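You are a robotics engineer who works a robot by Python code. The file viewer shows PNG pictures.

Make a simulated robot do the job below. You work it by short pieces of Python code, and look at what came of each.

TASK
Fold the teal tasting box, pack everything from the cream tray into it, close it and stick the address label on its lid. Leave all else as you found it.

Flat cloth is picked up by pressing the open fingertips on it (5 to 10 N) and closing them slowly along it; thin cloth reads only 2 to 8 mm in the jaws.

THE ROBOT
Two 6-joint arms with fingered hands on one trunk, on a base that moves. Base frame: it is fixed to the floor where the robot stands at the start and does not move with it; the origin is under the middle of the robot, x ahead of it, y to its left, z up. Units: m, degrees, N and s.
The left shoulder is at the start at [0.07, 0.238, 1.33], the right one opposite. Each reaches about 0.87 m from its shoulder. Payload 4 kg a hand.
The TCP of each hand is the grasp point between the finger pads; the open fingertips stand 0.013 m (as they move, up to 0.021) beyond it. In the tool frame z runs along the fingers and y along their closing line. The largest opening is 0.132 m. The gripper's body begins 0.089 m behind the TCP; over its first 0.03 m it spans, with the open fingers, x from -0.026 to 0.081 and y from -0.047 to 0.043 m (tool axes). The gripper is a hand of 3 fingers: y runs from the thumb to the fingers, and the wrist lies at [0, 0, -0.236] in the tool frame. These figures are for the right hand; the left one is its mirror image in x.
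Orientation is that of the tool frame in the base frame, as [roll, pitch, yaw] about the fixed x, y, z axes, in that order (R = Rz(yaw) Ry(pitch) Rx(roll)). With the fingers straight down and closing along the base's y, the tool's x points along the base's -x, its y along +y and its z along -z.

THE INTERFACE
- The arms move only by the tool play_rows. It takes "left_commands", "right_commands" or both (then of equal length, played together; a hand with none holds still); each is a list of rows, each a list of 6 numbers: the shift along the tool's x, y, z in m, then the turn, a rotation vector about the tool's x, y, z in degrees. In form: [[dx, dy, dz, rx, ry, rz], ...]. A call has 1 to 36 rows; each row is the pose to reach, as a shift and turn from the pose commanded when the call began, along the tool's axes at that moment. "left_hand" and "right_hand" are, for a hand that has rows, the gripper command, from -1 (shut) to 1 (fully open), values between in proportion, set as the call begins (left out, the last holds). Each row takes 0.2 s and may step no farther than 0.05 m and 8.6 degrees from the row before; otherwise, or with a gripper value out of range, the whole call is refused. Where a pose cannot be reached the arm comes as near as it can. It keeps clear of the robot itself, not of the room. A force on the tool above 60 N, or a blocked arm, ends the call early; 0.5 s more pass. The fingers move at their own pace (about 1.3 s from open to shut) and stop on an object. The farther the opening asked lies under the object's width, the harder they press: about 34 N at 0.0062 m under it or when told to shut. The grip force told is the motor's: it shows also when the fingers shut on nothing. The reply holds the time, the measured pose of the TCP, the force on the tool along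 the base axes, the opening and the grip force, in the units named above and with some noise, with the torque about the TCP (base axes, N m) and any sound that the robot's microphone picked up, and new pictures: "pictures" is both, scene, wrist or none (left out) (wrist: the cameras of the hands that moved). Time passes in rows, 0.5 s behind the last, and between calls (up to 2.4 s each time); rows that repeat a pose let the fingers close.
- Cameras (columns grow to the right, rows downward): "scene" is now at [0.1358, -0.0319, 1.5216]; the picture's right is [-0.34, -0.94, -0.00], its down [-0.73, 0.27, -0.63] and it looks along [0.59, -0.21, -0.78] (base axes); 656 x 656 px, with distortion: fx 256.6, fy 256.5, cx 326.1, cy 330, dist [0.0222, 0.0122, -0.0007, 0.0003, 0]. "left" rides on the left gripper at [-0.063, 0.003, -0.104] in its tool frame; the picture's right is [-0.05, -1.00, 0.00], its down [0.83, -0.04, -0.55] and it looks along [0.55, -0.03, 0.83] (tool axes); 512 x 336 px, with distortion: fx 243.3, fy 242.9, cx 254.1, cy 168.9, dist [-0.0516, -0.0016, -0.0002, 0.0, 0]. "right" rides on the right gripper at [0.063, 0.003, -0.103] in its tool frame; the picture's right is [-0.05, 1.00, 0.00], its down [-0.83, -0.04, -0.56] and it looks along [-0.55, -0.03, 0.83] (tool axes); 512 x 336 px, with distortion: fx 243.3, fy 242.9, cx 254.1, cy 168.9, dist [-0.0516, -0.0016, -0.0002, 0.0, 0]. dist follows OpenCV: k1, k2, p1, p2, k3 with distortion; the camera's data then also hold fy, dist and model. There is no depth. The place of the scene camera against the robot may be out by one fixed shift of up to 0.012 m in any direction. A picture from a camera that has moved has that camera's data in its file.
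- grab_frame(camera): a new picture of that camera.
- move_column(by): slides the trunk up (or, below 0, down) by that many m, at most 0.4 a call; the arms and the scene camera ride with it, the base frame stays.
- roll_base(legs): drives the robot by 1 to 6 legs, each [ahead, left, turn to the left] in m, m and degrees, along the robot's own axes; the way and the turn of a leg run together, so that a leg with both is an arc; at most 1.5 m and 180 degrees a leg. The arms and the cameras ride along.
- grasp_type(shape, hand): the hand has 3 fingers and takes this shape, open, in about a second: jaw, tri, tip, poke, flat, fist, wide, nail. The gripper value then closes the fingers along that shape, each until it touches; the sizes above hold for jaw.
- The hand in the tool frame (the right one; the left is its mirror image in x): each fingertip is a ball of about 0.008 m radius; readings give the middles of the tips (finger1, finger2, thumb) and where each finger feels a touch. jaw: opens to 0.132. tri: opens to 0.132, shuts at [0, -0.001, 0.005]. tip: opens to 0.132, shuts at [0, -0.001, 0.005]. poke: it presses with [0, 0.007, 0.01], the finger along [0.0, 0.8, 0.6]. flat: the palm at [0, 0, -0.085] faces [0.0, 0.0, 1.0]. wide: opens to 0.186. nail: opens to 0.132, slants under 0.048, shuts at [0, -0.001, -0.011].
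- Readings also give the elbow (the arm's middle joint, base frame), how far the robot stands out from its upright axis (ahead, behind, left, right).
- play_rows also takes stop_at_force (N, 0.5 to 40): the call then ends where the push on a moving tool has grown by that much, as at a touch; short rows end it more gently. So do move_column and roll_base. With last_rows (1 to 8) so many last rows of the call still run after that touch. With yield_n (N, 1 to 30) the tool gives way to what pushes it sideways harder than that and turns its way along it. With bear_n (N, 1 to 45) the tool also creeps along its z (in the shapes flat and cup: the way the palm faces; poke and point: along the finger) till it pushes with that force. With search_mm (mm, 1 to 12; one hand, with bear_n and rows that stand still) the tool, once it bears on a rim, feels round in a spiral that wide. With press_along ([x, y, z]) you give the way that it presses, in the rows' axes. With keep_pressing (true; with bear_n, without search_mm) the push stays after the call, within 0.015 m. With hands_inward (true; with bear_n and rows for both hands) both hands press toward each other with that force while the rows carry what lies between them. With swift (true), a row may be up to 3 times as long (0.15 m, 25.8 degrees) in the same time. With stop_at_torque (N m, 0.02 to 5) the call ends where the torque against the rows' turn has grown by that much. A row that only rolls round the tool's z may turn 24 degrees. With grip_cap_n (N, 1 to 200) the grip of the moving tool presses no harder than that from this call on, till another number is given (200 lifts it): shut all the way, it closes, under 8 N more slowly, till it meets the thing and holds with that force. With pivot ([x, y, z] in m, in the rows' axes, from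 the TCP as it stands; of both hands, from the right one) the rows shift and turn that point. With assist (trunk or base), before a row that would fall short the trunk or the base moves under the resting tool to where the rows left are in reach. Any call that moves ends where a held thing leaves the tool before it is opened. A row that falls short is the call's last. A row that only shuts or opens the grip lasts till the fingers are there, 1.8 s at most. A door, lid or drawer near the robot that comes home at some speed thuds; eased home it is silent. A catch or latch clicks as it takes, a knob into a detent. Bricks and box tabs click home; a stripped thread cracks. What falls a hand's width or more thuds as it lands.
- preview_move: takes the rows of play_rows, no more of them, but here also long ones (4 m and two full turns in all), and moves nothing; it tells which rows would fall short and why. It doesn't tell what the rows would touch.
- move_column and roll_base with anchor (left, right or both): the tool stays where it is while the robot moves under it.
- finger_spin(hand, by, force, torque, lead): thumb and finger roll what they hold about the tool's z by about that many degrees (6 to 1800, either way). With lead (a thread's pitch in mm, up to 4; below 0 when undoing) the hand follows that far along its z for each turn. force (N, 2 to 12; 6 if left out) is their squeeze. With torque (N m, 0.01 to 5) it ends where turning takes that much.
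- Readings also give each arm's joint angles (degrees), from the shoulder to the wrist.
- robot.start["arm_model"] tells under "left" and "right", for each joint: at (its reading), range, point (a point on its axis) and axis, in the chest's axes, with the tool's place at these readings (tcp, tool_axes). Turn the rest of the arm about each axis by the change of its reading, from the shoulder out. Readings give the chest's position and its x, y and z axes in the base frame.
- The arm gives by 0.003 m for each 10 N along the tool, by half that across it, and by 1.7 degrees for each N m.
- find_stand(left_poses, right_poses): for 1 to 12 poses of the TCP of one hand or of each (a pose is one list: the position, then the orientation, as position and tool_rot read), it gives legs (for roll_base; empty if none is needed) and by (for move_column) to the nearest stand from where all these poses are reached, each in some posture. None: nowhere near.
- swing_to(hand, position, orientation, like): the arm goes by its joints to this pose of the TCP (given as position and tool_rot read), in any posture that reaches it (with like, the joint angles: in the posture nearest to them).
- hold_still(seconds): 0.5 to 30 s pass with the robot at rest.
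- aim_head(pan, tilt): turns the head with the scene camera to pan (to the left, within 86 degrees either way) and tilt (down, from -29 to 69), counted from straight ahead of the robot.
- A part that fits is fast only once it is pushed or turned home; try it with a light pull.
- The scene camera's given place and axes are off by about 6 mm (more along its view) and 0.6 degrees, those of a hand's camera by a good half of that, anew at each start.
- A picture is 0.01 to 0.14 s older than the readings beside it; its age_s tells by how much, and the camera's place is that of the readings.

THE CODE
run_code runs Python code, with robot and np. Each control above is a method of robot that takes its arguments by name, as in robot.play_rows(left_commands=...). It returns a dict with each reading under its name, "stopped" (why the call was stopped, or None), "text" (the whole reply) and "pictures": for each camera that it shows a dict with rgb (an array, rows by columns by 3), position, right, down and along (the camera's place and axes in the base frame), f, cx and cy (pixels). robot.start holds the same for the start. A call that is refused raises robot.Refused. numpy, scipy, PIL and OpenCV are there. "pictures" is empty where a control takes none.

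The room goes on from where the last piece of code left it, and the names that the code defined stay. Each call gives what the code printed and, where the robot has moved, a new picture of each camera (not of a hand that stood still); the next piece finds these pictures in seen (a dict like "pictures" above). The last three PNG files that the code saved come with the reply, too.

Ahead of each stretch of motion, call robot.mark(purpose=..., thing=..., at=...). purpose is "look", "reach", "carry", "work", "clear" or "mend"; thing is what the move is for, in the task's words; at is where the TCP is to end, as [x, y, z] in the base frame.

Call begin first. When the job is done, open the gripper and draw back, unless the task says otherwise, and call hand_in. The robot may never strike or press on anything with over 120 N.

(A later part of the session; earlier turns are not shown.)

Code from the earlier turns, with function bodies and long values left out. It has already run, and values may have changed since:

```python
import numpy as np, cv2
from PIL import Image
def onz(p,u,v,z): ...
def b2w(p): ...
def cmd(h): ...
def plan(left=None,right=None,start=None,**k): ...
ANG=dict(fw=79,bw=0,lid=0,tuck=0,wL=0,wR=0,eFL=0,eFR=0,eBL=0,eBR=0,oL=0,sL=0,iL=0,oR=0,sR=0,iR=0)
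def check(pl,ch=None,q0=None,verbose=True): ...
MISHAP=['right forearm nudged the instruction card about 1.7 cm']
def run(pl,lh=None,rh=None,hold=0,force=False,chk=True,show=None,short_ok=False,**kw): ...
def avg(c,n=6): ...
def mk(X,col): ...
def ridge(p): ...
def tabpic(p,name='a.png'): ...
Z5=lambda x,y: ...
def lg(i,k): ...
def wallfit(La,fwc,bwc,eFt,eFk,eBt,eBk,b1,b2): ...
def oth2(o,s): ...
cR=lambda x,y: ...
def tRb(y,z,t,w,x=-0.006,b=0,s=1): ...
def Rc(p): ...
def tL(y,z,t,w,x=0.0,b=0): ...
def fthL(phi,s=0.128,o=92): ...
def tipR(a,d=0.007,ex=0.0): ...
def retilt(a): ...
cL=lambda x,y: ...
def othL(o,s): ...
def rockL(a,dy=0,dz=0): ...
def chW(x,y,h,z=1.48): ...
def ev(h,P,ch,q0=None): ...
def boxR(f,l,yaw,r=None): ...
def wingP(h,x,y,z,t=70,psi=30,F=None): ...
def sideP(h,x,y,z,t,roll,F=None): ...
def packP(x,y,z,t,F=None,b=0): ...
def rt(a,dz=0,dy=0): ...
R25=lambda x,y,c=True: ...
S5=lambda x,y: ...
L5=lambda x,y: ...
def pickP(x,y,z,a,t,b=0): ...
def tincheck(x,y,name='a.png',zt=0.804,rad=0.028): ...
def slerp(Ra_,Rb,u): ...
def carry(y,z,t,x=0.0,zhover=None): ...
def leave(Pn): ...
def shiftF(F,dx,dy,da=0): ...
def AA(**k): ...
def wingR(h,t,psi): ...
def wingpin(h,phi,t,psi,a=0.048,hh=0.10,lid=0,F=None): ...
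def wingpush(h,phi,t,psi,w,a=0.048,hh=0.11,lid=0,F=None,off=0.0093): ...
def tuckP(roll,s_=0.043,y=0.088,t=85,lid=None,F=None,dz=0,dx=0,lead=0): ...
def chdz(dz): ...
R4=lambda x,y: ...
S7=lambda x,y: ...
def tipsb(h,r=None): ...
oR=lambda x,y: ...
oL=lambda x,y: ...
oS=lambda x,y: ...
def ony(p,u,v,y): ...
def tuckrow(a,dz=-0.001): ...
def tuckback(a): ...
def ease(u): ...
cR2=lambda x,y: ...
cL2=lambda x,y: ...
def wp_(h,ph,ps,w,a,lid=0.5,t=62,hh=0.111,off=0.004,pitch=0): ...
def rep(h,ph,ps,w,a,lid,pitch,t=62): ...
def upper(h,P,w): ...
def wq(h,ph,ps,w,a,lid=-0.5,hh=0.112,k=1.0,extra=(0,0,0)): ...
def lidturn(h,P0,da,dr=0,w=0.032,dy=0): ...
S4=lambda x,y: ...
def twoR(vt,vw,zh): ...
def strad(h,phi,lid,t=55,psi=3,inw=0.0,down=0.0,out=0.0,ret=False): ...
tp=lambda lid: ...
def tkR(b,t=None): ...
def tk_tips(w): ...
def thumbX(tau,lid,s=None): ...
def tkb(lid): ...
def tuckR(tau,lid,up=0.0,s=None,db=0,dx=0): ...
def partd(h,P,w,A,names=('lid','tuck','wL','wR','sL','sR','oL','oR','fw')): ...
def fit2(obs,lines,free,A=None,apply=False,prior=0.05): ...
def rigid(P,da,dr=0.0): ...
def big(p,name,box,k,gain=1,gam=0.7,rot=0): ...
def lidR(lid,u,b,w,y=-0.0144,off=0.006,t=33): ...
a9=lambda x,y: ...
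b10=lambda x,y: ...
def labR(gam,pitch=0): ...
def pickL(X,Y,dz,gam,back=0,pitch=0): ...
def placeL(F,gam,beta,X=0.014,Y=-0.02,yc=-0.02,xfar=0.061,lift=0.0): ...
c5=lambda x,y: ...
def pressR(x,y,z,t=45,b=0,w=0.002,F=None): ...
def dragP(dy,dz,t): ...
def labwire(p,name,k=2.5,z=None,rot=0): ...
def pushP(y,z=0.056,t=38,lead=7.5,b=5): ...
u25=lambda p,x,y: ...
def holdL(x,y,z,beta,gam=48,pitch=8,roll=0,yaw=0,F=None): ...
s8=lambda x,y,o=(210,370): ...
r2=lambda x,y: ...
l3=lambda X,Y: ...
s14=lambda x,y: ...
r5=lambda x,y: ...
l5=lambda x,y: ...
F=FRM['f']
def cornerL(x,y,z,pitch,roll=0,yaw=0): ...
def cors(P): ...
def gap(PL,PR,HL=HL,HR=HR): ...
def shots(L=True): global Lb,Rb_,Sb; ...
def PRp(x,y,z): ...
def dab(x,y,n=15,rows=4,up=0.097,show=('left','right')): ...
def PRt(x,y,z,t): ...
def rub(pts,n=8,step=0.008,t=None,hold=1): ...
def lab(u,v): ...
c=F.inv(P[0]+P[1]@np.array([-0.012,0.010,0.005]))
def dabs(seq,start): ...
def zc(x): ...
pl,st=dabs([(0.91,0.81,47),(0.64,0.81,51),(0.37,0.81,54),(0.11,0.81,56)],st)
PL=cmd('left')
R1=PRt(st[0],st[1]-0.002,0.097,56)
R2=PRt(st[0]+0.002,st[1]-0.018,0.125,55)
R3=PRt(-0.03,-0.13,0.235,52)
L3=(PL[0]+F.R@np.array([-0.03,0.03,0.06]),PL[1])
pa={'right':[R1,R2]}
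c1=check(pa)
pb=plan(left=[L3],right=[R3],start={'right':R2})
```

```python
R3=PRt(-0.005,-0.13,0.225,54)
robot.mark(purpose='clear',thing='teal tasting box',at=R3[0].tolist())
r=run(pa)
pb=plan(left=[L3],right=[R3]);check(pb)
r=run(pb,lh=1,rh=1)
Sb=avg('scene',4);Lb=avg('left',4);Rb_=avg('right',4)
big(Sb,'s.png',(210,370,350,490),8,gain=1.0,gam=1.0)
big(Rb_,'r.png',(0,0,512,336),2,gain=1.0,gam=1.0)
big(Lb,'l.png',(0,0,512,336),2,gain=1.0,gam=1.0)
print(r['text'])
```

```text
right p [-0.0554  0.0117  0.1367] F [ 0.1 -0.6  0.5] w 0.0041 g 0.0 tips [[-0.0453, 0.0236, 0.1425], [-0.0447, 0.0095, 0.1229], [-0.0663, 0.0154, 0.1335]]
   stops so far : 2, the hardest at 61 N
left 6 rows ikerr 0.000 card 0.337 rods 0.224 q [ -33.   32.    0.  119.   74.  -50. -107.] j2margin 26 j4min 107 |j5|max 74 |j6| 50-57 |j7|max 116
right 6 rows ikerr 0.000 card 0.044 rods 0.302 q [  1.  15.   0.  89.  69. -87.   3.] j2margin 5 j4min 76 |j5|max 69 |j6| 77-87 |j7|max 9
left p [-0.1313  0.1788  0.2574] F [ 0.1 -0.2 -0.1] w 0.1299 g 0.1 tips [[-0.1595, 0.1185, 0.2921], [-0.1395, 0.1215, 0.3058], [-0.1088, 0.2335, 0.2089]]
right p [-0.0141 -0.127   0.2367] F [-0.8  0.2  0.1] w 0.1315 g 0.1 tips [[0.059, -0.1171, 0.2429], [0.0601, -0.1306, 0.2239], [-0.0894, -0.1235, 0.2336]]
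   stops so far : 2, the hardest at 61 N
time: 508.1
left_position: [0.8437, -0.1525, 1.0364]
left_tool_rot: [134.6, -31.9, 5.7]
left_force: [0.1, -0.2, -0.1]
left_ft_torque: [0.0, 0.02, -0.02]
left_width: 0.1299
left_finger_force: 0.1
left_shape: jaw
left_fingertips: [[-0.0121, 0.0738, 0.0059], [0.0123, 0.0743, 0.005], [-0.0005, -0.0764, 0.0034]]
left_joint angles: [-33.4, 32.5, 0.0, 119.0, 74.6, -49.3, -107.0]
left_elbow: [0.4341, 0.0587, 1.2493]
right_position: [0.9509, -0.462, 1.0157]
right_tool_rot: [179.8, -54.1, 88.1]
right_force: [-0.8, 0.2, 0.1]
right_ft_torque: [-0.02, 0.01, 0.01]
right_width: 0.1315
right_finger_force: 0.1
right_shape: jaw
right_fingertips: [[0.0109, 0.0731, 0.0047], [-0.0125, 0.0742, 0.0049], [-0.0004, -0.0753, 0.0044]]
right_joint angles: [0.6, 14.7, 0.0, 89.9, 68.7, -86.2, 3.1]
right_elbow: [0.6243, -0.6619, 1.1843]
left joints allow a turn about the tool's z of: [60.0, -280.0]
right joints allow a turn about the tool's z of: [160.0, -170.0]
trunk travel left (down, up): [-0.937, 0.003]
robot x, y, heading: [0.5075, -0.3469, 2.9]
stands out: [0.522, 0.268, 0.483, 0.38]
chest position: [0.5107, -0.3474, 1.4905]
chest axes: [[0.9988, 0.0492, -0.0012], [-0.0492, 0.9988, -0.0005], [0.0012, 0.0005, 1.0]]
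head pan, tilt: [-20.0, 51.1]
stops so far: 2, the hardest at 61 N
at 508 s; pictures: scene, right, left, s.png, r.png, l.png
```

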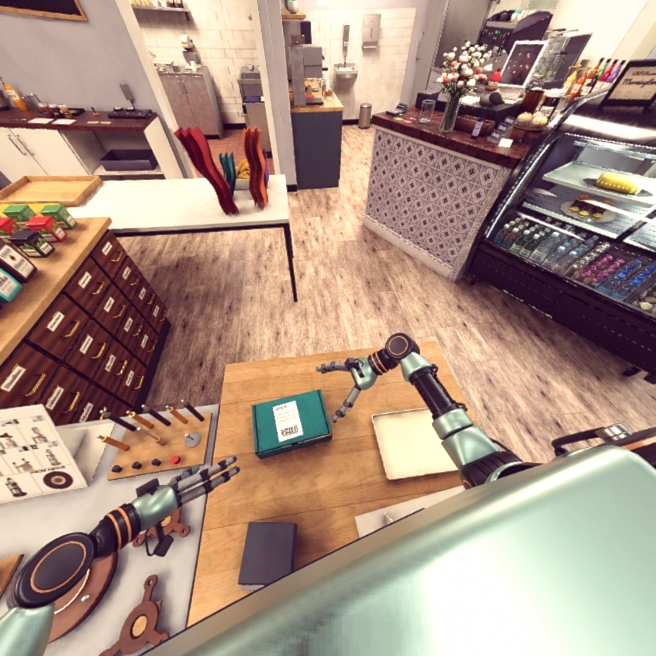

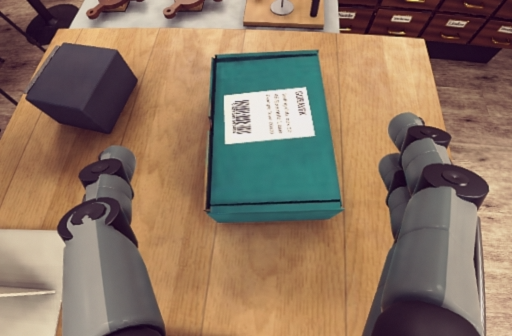

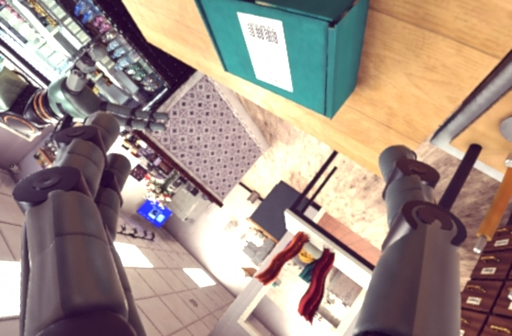

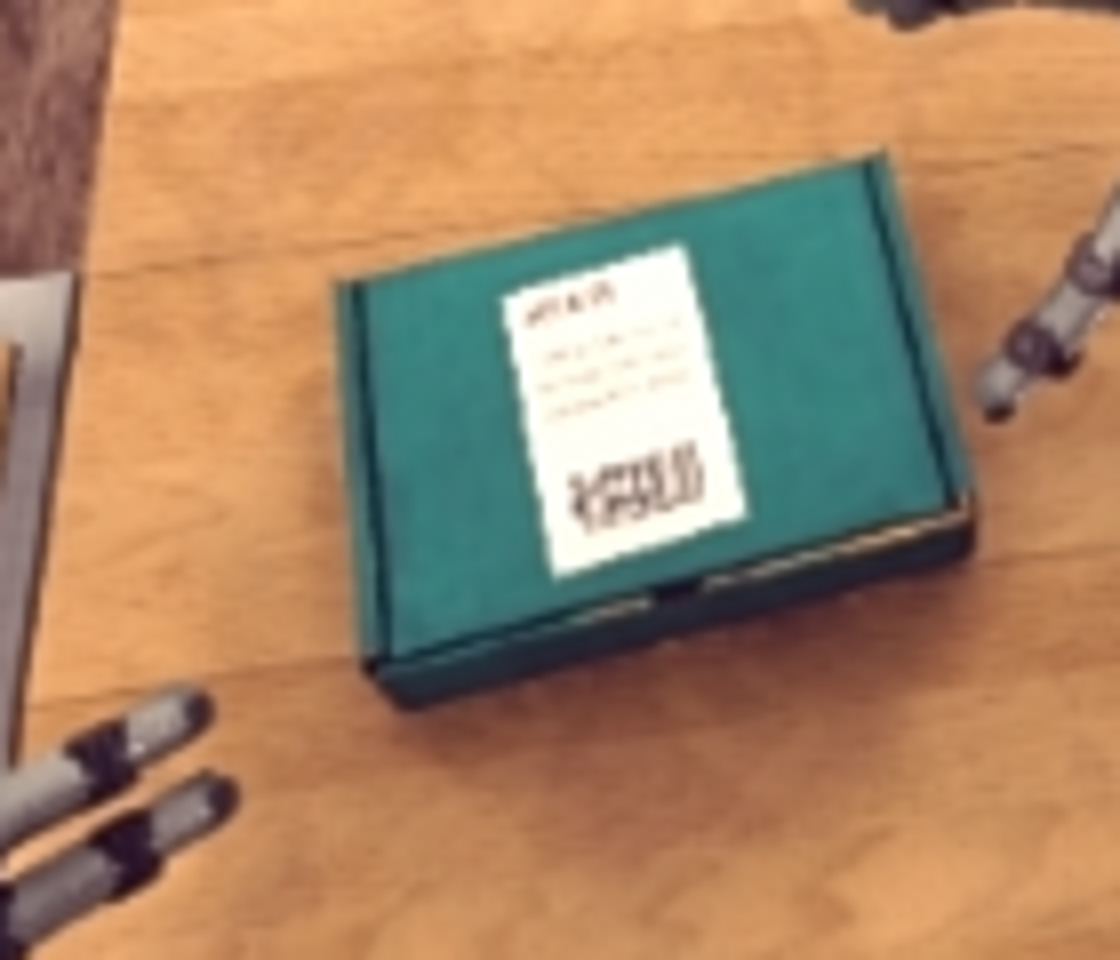

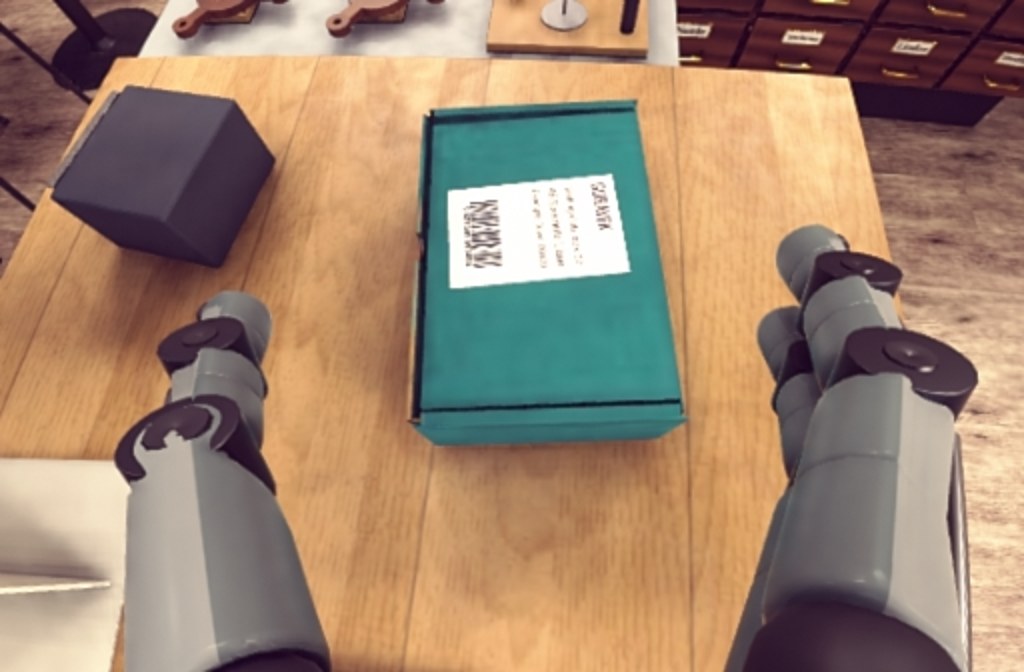

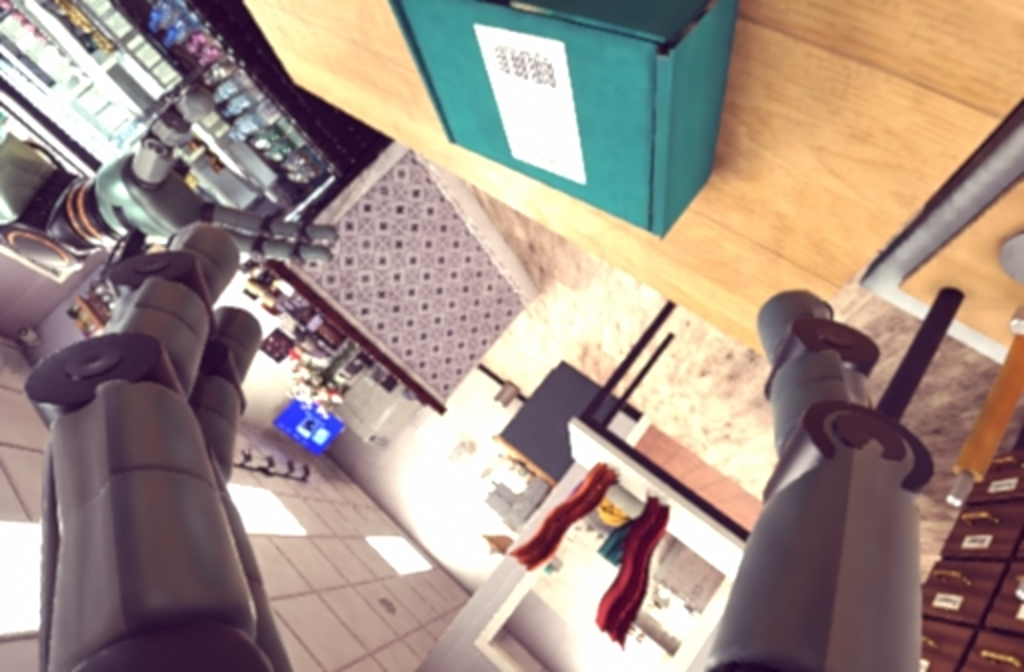

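```python
print(MISHAP)
big(Sb,'s.png',(200,350,520,610),4,gain=0.9,gam=1.2)
big(Rb_,'r.png',(180,30,370,240),5,gain=0.95,gam=1.0)
S0_=robot.start['pictures']['scene'];Image.fromarray(S0_['rgb']).resize((1312,1312),Image.BICUBIC).save('l.png')
for nm,u,v,z in [('tray far-left',372,415,0.80),('tray near-left',388,481,0.80),('disp far-left',248,521,0.852),('disp far-right',297,523,0.852),('card base far-left',355,516,0.78)]:
    X=onz(Sb,u,v,z);print(nm,np.round(b2w(X),3))
```

```text
['right forearm nudged the instruction card about 1.7 cm', 'force stop 61 N: right thumb pressed on the side flap near its top crease', 'back right ear was wedged inward on the first roll-over; redone', 'right fingers caught the double wall when rising over it: box dragged ~3 cm, inner wall came out again', 'palm press slipped off the ridge of the right double wall (box slewed 2 deg)', 'when the long walls were spread, the unlatched right inner wall swung out again', 'right side wall sprang open when the ridge was let go; rolled in again', 'right fingertips once closed under the inner wall instead of over it', 'left thumb stuck on the top crease of the left wall with 56 N for a moment', 'left thumb dragged the left wall outward; its panel folded outside the ears and pushed them in (30 N between the hands); redone', 'base scanner stopped a sideways step after 1 cm (no bump)', 'box shifted 4 cm when the right hand left it', 'first try to lower the lid: fingertips slid off both wings, lid sprang upright again; redone with fingers behind the lid', 'fingertip slid over the closed lid without moving the box; box then pushed from its side', 'label stayed on the left thumb when I let go and was pulled off the lid again']
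tray far-left [ 0.491 -0.206  0.8  ]
tray near-left [ 0.29  -0.203  0.8  ]
disp far-left [0.249 0.192 0.852]
disp far-right [0.226 0.067 0.852]
card base far-left [ 0.222 -0.09   0.78 ]
at 508 s; pictures: s.png, r.png, l.png
```

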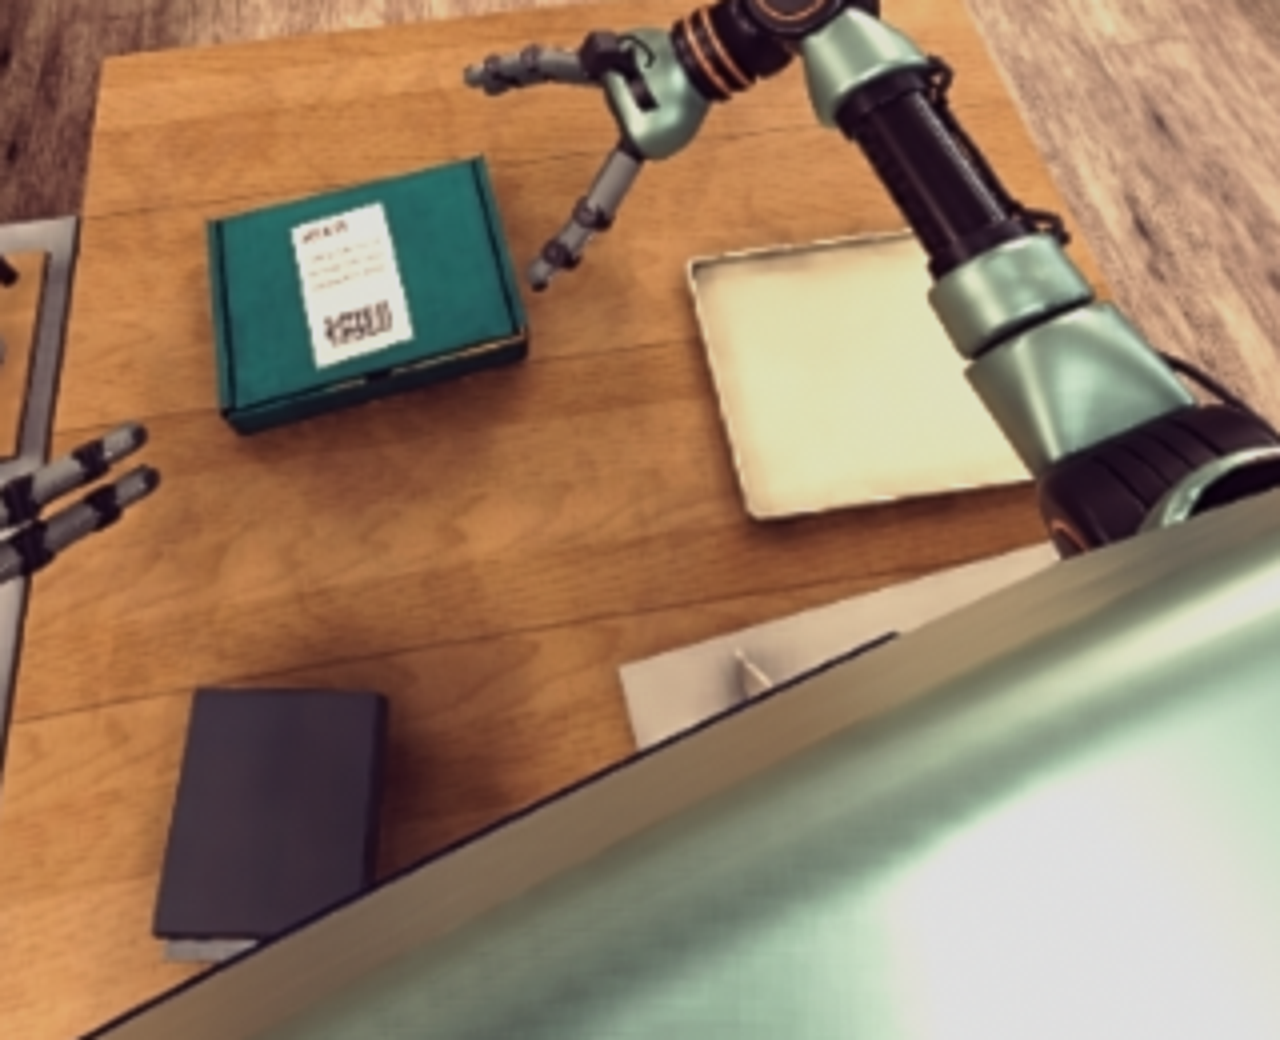

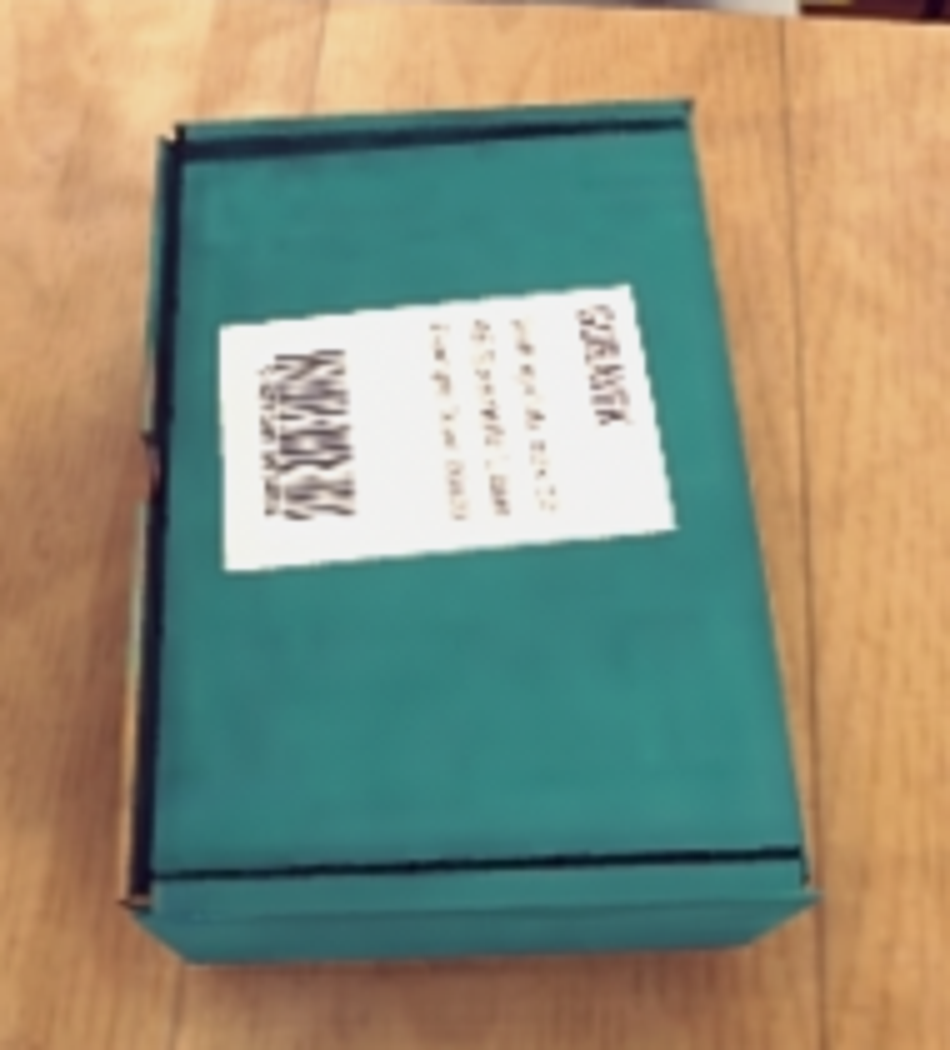

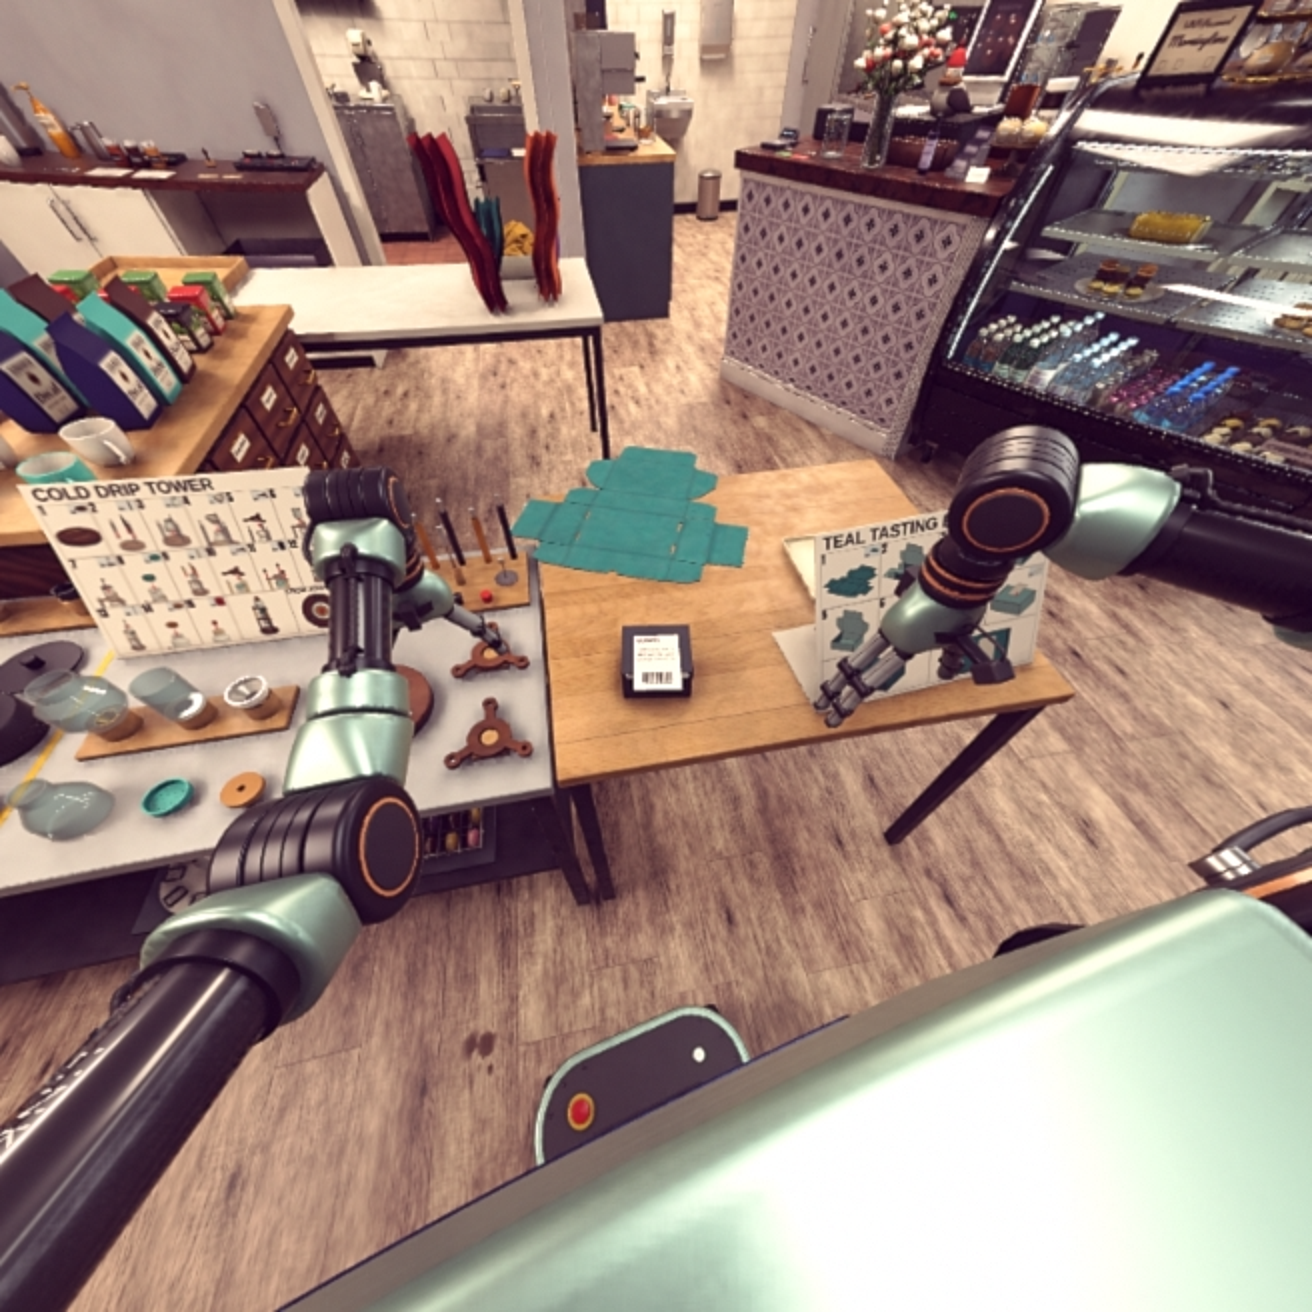

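Request:
hand_in()

```text
Handed in.
```

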